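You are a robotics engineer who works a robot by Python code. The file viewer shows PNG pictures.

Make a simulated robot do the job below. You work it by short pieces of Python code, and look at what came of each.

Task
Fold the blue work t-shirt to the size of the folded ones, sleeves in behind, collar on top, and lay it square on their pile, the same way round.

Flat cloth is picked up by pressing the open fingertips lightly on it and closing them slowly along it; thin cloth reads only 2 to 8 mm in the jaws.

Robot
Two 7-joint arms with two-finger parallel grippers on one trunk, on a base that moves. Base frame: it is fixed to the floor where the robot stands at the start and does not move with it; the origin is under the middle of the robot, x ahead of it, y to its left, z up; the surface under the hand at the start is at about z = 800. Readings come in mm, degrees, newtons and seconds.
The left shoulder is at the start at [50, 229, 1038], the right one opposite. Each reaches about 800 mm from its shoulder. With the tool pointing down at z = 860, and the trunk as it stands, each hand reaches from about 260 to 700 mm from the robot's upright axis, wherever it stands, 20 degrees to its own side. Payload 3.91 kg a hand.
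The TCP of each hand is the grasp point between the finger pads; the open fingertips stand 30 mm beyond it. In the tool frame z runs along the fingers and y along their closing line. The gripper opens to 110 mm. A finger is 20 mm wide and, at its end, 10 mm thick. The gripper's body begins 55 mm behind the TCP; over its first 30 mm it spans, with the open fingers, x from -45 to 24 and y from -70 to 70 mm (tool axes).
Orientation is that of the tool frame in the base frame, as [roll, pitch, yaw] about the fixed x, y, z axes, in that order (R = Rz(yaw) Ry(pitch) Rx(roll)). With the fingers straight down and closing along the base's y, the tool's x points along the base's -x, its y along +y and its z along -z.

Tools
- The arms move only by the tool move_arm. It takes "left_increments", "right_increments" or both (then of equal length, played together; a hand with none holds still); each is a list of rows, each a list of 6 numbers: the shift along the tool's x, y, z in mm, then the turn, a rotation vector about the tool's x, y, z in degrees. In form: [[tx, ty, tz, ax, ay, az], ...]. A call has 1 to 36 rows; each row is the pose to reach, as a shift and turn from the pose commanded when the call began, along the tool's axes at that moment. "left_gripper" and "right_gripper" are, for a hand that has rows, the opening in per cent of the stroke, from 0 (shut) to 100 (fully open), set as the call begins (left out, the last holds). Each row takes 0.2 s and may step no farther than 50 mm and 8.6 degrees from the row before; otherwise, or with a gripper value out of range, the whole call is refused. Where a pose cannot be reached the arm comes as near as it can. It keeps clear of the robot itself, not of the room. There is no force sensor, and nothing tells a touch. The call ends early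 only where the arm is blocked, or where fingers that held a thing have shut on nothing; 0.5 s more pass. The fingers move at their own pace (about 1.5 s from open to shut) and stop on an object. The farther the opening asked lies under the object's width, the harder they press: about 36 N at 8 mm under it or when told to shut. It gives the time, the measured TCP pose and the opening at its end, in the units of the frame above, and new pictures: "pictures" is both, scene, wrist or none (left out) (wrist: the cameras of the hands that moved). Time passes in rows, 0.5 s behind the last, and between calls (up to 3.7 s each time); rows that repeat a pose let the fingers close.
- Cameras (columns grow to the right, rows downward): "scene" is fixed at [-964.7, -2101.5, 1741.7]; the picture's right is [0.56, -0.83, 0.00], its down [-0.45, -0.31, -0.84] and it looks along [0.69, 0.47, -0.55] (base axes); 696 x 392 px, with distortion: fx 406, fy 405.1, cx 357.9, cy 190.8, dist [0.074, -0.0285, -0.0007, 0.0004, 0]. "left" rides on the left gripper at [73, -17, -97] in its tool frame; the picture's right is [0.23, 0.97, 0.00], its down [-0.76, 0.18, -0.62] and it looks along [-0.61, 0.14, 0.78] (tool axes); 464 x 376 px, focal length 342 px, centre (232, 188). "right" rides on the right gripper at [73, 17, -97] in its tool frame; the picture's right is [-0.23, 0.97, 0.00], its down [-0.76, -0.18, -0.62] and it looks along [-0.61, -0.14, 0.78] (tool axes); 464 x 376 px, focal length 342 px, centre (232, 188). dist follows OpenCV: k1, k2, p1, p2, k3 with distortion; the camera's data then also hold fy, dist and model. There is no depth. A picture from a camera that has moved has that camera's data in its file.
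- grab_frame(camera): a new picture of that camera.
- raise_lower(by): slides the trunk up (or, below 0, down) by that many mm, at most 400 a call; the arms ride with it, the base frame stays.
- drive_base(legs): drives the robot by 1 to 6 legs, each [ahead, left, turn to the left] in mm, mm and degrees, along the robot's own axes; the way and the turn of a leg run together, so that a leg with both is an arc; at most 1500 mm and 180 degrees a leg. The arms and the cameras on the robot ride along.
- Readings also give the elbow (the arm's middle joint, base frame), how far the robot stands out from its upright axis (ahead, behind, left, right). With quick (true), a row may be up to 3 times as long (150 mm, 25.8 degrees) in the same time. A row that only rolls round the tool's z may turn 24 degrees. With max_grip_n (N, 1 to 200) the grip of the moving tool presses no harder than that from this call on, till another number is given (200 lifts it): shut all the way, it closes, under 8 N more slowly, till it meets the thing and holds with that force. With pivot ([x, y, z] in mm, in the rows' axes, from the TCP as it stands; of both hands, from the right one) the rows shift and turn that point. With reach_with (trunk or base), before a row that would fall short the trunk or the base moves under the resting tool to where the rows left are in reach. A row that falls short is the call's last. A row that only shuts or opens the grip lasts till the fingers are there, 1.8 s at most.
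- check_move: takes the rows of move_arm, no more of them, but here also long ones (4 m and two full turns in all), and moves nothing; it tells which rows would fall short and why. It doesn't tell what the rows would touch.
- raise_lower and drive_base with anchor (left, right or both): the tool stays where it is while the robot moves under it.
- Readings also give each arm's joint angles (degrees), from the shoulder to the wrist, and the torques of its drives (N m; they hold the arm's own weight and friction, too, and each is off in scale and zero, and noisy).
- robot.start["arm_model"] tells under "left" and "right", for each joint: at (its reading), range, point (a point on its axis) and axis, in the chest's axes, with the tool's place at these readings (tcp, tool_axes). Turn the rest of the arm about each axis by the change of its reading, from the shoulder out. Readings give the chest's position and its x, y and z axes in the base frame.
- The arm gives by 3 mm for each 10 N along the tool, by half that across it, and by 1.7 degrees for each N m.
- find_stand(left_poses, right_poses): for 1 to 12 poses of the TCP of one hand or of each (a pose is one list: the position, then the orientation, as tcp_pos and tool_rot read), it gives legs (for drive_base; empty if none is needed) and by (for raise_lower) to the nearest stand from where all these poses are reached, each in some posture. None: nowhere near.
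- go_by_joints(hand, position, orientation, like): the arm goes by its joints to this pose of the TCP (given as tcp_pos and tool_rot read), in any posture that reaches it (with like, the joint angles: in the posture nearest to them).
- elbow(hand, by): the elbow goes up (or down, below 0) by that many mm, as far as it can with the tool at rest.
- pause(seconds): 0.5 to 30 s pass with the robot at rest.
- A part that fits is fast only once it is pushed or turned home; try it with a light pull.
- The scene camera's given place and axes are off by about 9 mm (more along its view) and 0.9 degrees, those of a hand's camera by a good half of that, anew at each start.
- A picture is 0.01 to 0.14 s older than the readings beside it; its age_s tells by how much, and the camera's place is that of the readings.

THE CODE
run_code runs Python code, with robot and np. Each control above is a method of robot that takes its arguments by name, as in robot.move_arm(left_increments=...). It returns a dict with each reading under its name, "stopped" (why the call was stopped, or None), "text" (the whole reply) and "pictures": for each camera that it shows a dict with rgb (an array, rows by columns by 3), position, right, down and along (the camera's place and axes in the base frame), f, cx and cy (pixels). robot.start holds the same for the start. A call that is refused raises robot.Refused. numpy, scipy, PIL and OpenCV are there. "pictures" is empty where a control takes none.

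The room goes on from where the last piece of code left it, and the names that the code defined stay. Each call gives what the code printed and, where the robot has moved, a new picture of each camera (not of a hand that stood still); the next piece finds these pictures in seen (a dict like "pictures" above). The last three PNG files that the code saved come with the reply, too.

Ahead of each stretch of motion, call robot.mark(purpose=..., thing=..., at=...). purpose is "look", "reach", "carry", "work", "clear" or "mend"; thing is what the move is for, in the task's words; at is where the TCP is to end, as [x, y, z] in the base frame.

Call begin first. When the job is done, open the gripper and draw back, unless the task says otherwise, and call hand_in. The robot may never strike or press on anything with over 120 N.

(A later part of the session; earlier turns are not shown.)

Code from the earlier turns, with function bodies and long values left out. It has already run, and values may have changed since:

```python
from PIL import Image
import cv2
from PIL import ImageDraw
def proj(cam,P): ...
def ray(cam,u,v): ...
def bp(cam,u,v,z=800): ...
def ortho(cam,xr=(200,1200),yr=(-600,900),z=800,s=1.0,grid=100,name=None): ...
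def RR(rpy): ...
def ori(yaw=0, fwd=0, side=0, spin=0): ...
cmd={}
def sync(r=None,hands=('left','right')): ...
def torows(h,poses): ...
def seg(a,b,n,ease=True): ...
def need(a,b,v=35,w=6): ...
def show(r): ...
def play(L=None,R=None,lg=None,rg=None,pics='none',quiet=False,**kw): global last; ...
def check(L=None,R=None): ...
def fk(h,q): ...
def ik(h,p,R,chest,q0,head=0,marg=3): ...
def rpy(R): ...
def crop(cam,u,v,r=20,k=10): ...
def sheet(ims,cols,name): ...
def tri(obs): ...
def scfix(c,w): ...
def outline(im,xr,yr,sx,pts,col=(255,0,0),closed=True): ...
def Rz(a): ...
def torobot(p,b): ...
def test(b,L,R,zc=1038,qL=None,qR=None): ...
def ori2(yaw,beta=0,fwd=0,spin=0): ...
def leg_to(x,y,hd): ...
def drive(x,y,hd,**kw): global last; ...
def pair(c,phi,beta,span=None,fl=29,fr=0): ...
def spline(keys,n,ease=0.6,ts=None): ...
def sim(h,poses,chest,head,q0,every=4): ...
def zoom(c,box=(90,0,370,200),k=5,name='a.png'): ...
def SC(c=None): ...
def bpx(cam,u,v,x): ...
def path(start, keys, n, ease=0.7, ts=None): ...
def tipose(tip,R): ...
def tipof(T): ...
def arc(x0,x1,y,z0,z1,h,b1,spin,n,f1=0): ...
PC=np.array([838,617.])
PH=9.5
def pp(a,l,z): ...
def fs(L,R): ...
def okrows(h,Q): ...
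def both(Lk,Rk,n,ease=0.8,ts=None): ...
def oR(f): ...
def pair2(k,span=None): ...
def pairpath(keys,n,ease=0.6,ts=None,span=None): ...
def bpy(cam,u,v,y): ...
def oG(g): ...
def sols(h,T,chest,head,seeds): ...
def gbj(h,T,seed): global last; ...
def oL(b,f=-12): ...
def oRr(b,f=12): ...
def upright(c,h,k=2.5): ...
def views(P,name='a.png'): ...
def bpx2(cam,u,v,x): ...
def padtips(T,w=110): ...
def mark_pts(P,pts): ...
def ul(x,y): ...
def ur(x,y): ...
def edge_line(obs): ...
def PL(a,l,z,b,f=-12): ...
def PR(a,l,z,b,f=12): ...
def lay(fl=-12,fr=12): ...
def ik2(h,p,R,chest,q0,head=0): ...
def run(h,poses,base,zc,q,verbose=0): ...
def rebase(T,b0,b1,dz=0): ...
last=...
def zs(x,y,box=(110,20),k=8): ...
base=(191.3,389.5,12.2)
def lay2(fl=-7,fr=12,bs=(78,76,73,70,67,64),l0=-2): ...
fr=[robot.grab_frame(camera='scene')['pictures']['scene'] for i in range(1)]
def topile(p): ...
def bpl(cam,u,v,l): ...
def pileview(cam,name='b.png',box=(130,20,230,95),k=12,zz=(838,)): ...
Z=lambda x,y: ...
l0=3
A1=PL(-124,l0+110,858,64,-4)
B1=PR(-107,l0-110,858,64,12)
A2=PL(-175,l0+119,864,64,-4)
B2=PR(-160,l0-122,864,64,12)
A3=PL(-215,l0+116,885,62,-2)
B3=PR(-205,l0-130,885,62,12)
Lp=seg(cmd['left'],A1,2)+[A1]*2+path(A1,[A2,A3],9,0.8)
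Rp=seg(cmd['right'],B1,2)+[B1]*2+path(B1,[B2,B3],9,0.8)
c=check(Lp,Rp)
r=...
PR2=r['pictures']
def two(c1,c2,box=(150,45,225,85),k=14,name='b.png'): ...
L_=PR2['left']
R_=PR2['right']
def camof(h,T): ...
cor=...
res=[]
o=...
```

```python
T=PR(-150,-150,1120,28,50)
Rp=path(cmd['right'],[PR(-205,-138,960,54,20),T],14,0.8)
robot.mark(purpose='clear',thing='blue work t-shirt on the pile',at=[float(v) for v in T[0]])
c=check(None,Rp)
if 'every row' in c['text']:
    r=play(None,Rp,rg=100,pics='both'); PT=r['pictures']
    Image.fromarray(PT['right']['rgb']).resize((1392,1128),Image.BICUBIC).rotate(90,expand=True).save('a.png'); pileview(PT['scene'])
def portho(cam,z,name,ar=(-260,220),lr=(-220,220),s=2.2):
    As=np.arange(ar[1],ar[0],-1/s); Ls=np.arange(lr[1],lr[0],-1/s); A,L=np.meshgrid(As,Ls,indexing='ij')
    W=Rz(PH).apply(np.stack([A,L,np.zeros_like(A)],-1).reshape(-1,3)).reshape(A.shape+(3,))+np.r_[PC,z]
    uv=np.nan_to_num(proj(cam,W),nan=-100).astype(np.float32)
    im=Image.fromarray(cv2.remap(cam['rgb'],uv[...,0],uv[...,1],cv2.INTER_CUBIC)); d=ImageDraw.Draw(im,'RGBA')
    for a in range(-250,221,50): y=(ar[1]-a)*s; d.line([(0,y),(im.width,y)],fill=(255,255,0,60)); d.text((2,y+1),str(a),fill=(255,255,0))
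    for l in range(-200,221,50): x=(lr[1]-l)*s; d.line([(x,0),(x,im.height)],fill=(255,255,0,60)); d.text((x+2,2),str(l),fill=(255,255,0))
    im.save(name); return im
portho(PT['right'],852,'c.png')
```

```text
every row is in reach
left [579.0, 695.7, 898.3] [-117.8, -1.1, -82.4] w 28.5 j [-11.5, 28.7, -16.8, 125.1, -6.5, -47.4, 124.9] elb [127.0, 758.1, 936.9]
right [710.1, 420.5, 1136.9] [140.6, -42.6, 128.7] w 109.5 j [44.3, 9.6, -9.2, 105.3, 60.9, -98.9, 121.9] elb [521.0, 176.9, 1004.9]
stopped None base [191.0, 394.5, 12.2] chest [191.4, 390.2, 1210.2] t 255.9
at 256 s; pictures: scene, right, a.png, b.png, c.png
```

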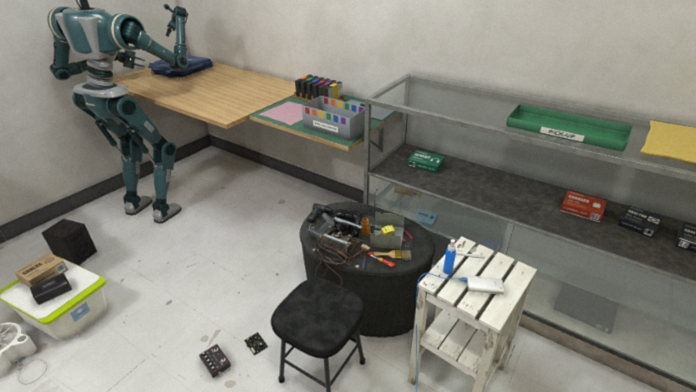

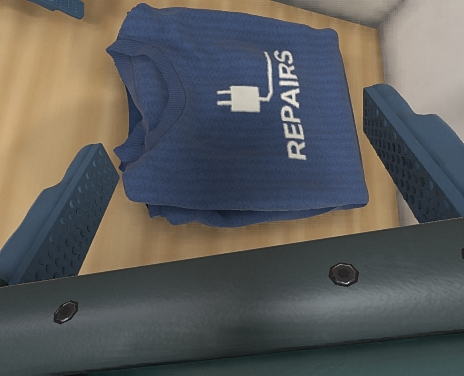

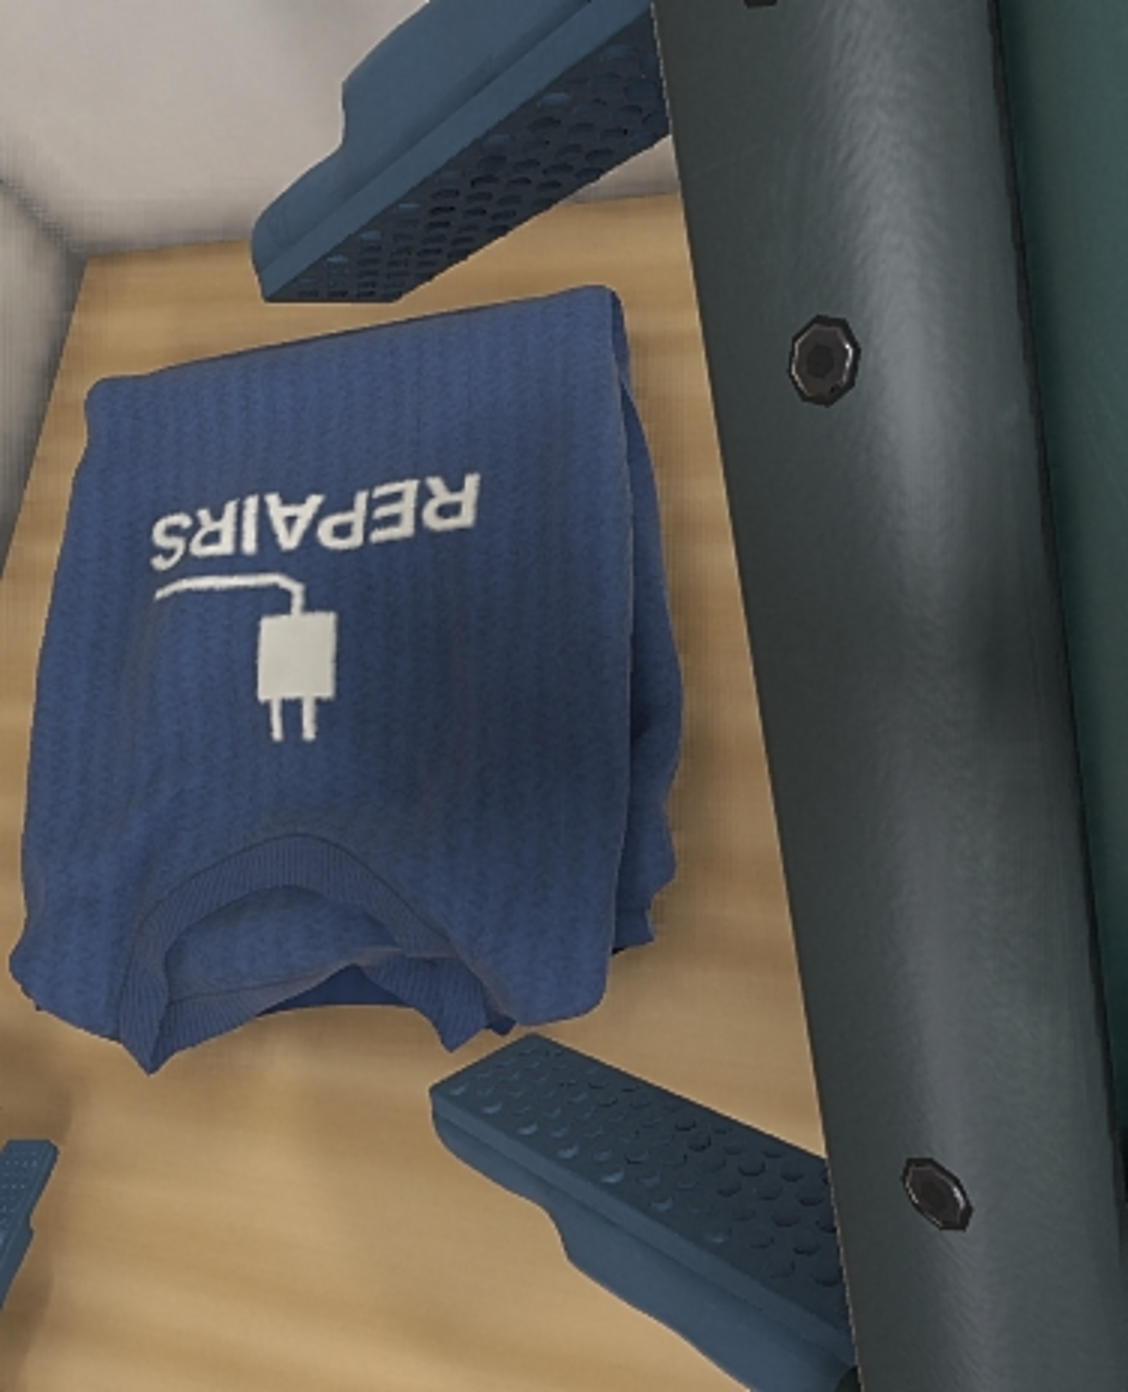

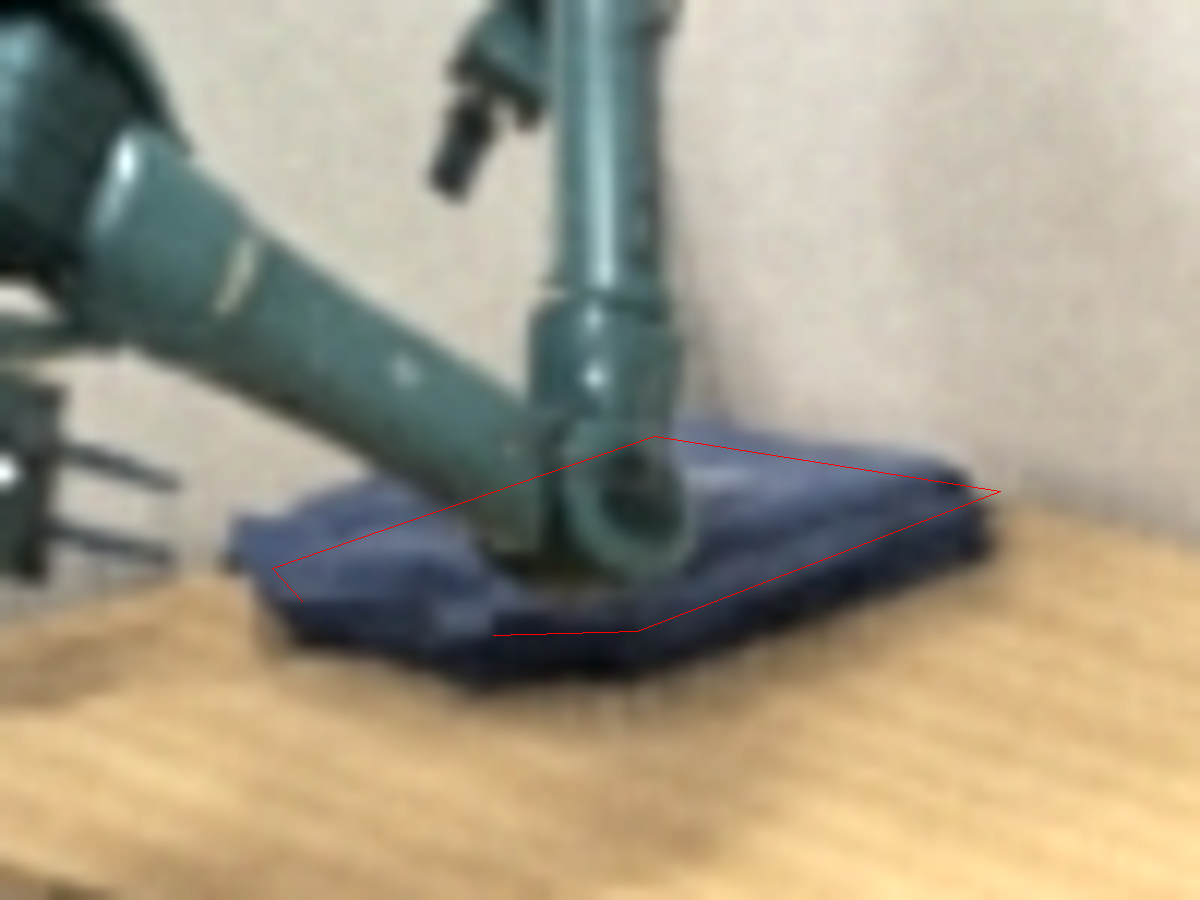

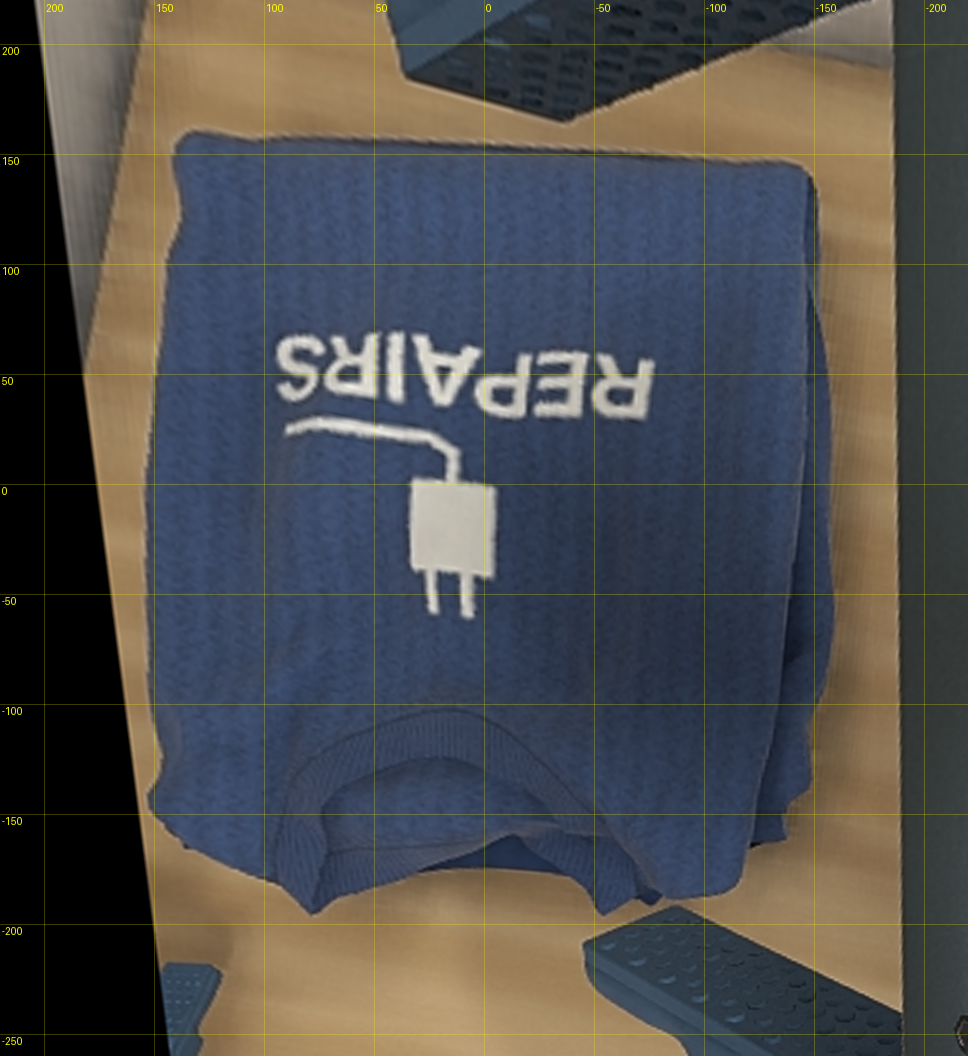

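```python
RT=PT['right']; S=SC(PT['scene']); u3=lambda x,y:(464-y/3,x/3)
box=(140,48,190,82);k=22
im=Image.fromarray(S['rgb'][box[1]:box[3],box[0]:box[2]]).resize(((box[2]-box[0])*k,(box[3]-box[1])*k),Image.BICUBIC); im=Image.eval(im,lambda v:min(255,int(v*1.8))); d=ImageDraw.Draw(im)
for nm,p in (('kink',(385,948)),('Rtip',(450,1050)),('Rsh',(590,1015)),('Ltip',(152,1073)),('Lsh',(10,968))):
    for z in (830,850,870,890):
        x,y=(proj(S,bp(RT,*u3(*p),z))-[box[0],box[1]]+.5)*k; d.ellipse([x-2,y-2,x+2,y+2],fill='red'); d.text((x+4,y-5),f'{nm}{z}',fill='yellow')
im.save('b.png')
for nm,a,c2,b in (('L collar tip',(152,1073),PR2['left'],ul(635,642)),('L shoulder',(10,968),PR2['left'],ul(531,396)),('R far corner',(606,287),PR2['right'],ur(838,198)),('R hem corner',(676,876),PR2['right'],ur(1015,482)),('pile R shoulder',(652,941),PR2['right'],ur(995,522)),('R shoulder',(598,1010),PR2['right'],ur(967,523)),('pile R tip',(510,1034),PR2['right'],ur(790,722))):
    p,e=tri([(RT,*u3(*a)),(c2,*b)]); print(nm,topile(p).round(),e)
Image.fromarray(RT['rgb'][30:230,90:210]).resize((840,1400),Image.BICUBIC).rotate(90,expand=True).save('a.png')
```

```text
L collar tip [-195.   89.  832.] [[-0.3, 1.2], [-2.7, 1.9]]
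L shoulder [-148.  139.  867.] [[-0.0, -0.5], [0.7, -0.7]]
R far corner [ 133. -145.  867.] [[0.3, -2.3], [-0.8, 2.9]]
R hem corner [-135. -147.  831.] [[-0.3, 0.8], [0.3, -1.5]]
pile R shoulder [-159. -134.  834.] [[0.3, -0.7], [-0.2, 1.5]]
R shoulder [-185. -116.  859.] [[-0.3, 0.8], [0.3, -1.9]]
pile R tip [-190.  -68.  816.] [[0.0, 0.0], [-0.0, -0.1]]
at 256 s; pictures: b.png, a.png
```

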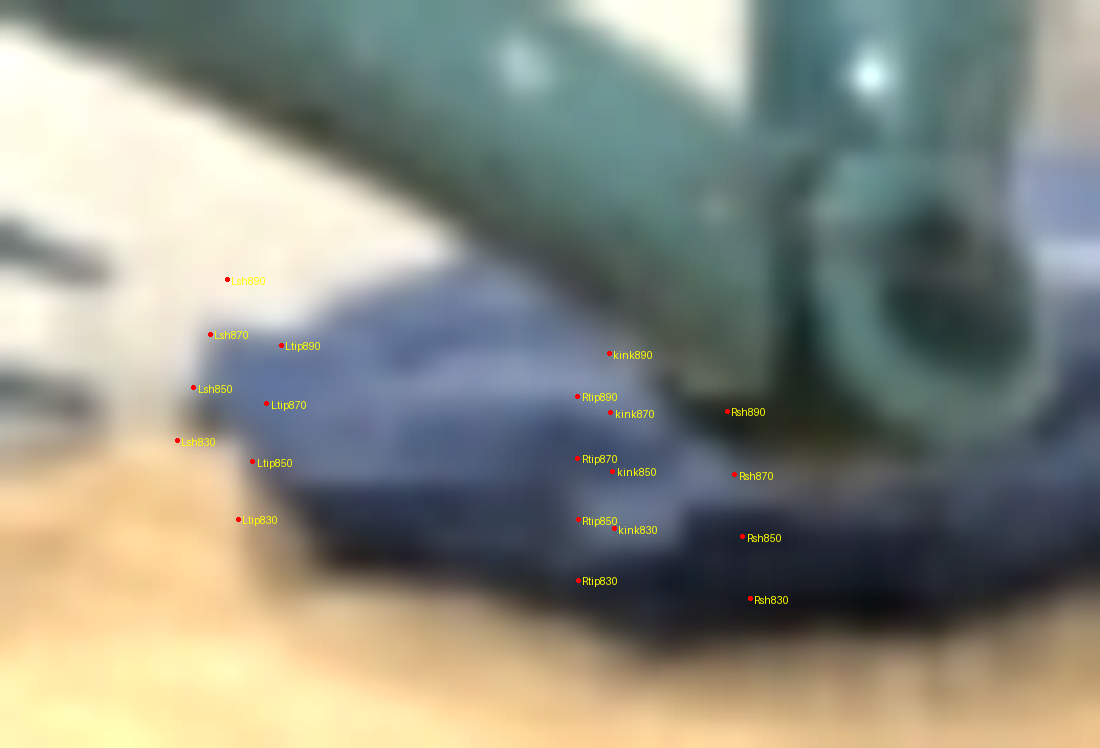

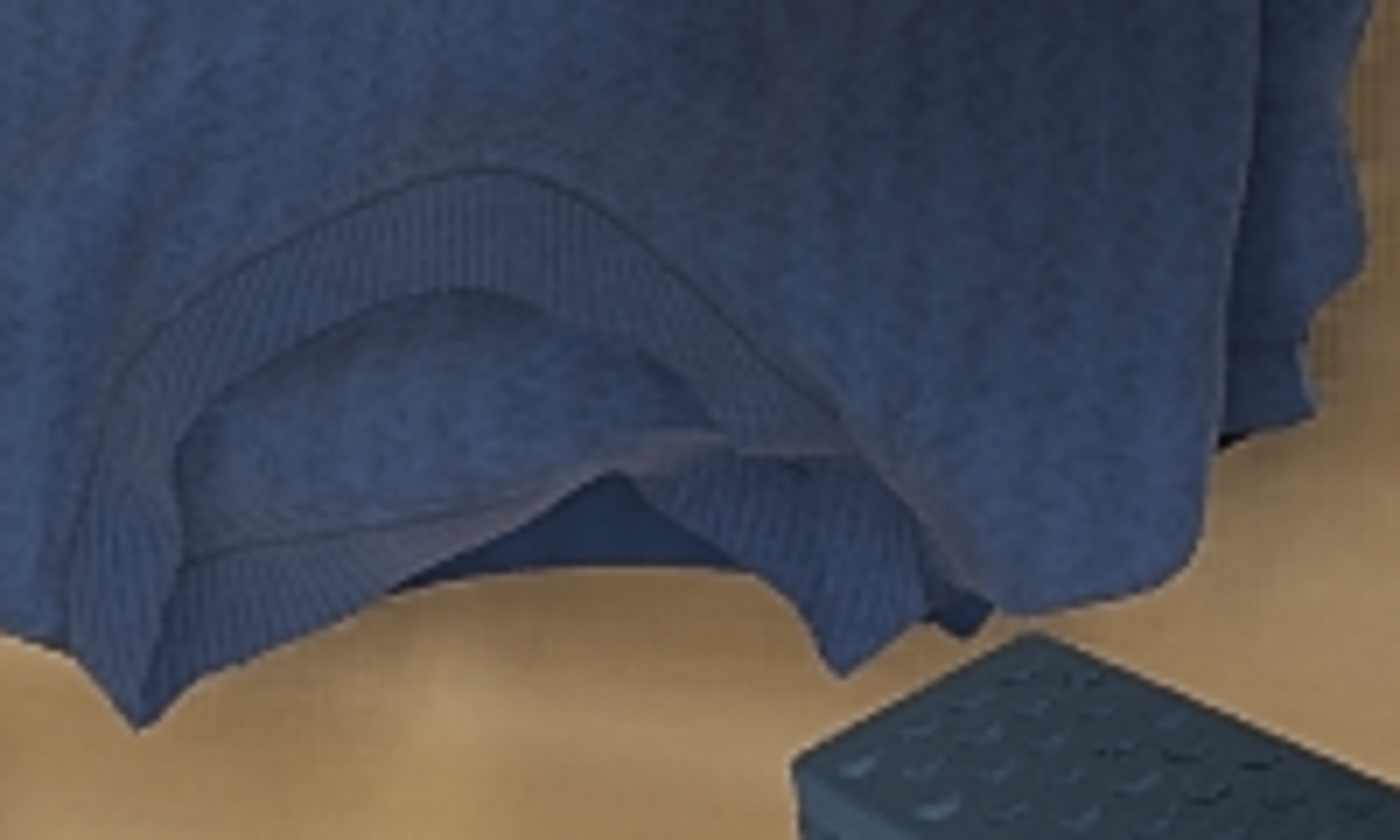

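```python
best=None
for a,l,z,b,f in ((-260,80,960,70,0),(-265,70,950,72,3),(-255,90,940,68,0),(-270,60,960,75,5)):
    T=PL(a,l,z,b,f); Lp=seg(cmd['left'],T,7)
    q,o=run('left',Lp,base,1210,np.array(last['left_joint angles'])); m=max(k[4][1] for k in o); print(a,l,z,b,f,q.round(),round(m),o[-1][4].round(),max(k[2] for k in o))
    if best is None and m<760 and max(k[2] for k in o)<1: best=(T,Lp)
if best:
    T,Lp=best
    c=check(Lp,None)
    if 'every row' in c['text']:
        robot.mark(purpose='clear',thing='blue work t-shirt on the pile',at=[float(v) for v in T[0]])
        r=play(Lp,None,lg=100,pics='both'); print(r['stands out'])
        RT2=robot.grab_frame(camera='right')['pictures']['right']; portho(RT2,856,'c.png')
        Image.fromarray(r['pictures']['left']['rgb']).resize((928,752),Image.BICUBIC).rotate(-90,expand=True).save('a.png')
```

```text
-260 80 960 70 0 [-18.  21. -21. 140. -22. -53. 124.] 753 [100. 712. 927.] 0.00048480123690209975
-265 70 950 72 3 [-21.  15. -23. 138. -33. -50. 126.] 750 [ 88. 678. 922.] 0.0007098751980186733
-255 90 940 68 0 [-18.  23. -19. 137. -19. -52. 125.] 754 [ 99. 721. 930.] 0.00039901666570765515
-270 60 960 75 5 [-23.  11. -25. 138. -41. -47. 127.] 748 [ 81. 652. 921.] 0.0009623512506066666
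every row is in reach
left [539.6, 648.3, 969.6] [-110.1, -0.1, -80.5] w 109.9 j [-17.9, 21.8, -20.9, 140.5, -22.4, -53.8, 125.1] elb [100.0, 716.0, 927.2]
right [710.0, 420.5, 1136.8] [140.5, -42.6, 128.7] w 109.5 j [44.4, 9.6, -9.1, 105.4, 60.8, -98.9, 122.0] elb [521.0, 177.0, 1004.1]
stopped None base [191.0, 394.5, 12.2] chest [191.5, 390.4, 1209.2] t 257.6
[580.0, 300.0, 400.0, 330.0]
at 258 s; pictures: scene, left, c.png, a.png
```

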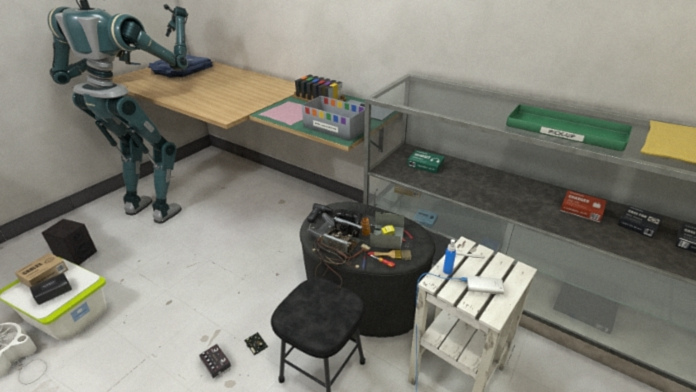

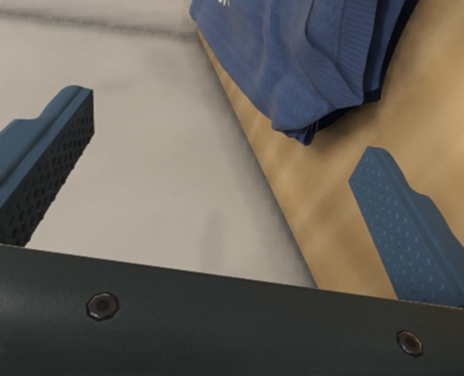

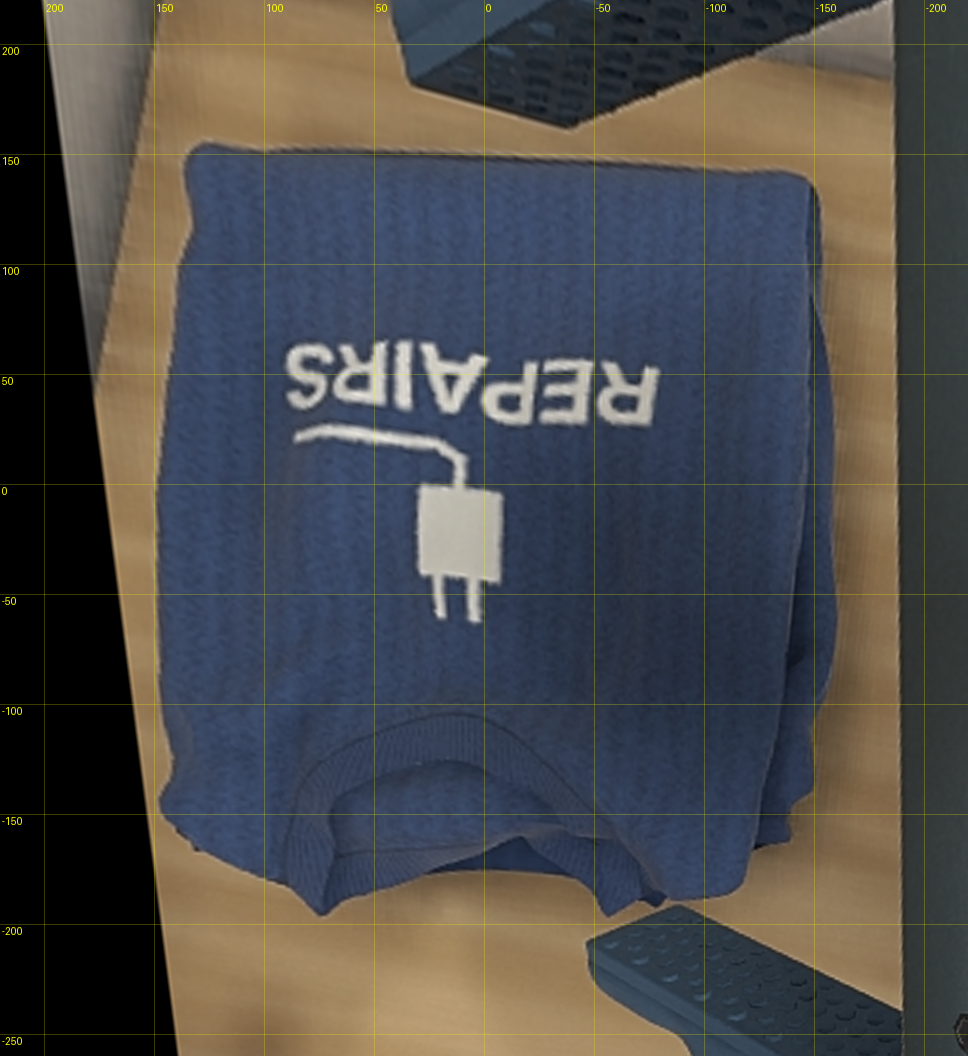

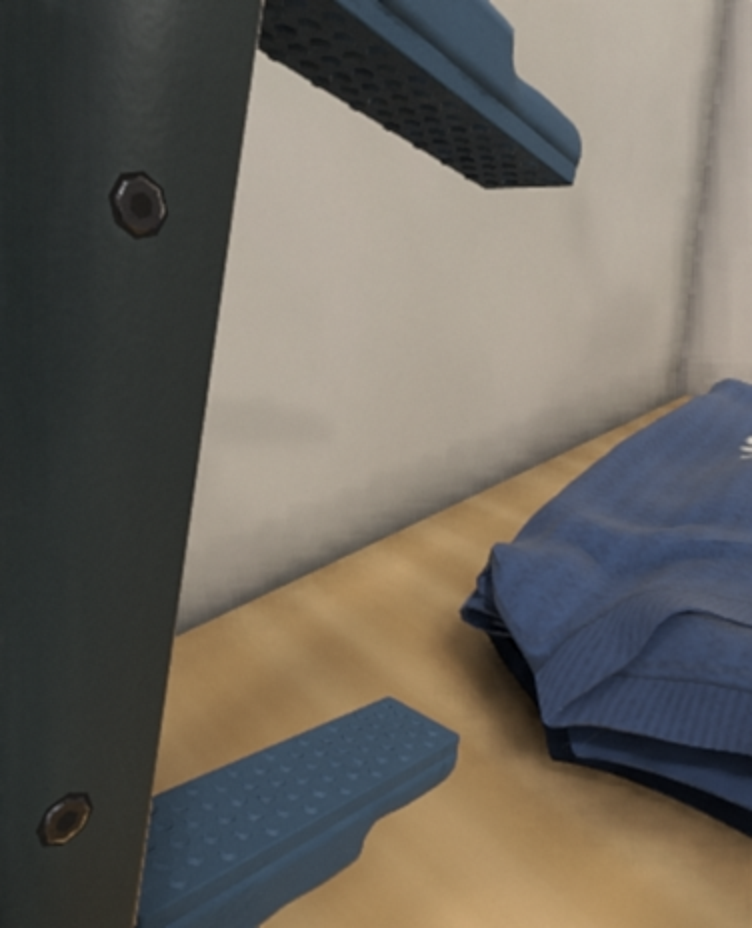

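```python
LB=r['pictures']['left']; LA=PR2['left']
sheet([crop(LA,235,110,45,8),crop(LB,292,120,45,8)],2,'a.png')
for nm,a,b in (('hem corner',(487,497),(460,612)),('shoulder',(531,396),(497,544)),('collar tip',(635,642),(546,726)),('pile top tip',(677,678),(577,757)),('pile bottom tip',(633,683),(552,758))):
    p,e=tri([(LA,*ul(*a)),(LB,*ul(*b))]); print(nm,topile(p).round(),e)
p,e=tri([(RT2,*u3(95,381)),(LB,*ul(724,380))]); print('far left',topile(p).round(),e)
for p in ((640,440),(590,467),(545,503)): print([topile(bp(LB,*ul(*p),z)).round() for z in (845,855,865)])
for p in ((660,280),(610,325),(565,380)): print([topile(bp(LA,*ul(*p),z)).round() for z in (845,855,865)])
```

```text
hem corner [-178.  139.  848.] [[0.2, -0.3], [-0.2, 0.2]]
shoulder [-157.  135.  872.] [[0.4, -0.8], [-0.4, 0.5]]
collar tip [-202.   86.  837.] [[1.2, 0.1], [-0.8, -0.2]]
pile top tip [-190.   78.  818.] [[1.7, 0.3], [-1.2, -0.3]]
pile bottom tip [-184.   91.  803.] [[0.7, 0.2], [-0.5, -0.2]]
far left [154. 129. 862.] [[0.2, -0.9], [0.7, -0.7]]
[array([ 52., 151., 845.]), array([ 27., 143., 855.]), array([  3., 134., 865.])]
[array([ -6., 159., 845.]), array([-28., 150., 855.]), array([-49., 142., 865.])]
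[array([-65., 159., 845.]), array([-82., 150., 855.]), array([-100.,  141.,  865.])]
[array([ 46., 163., 845.]), array([ 15., 154., 855.]), array([-17., 144., 865.])]
[array([-25., 162., 845.]), array([-51., 153., 855.]), array([-76., 143., 865.])]
[array([-88., 155., 845.]), array([-108.,  146.,  855.]), array([-129.,  137.,  865.])]
at 258 s; pictures: a.png
```

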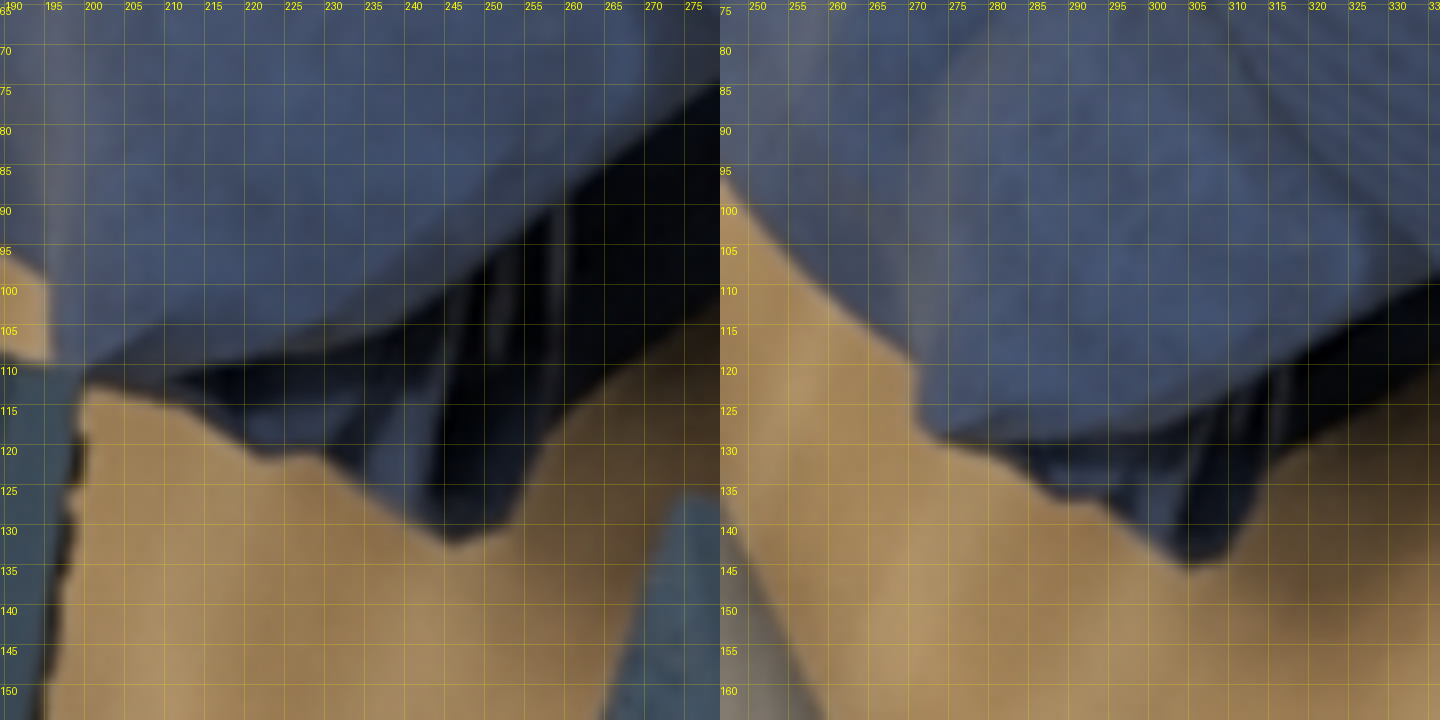

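Request:
hand_in()

```text
Handed in.
```

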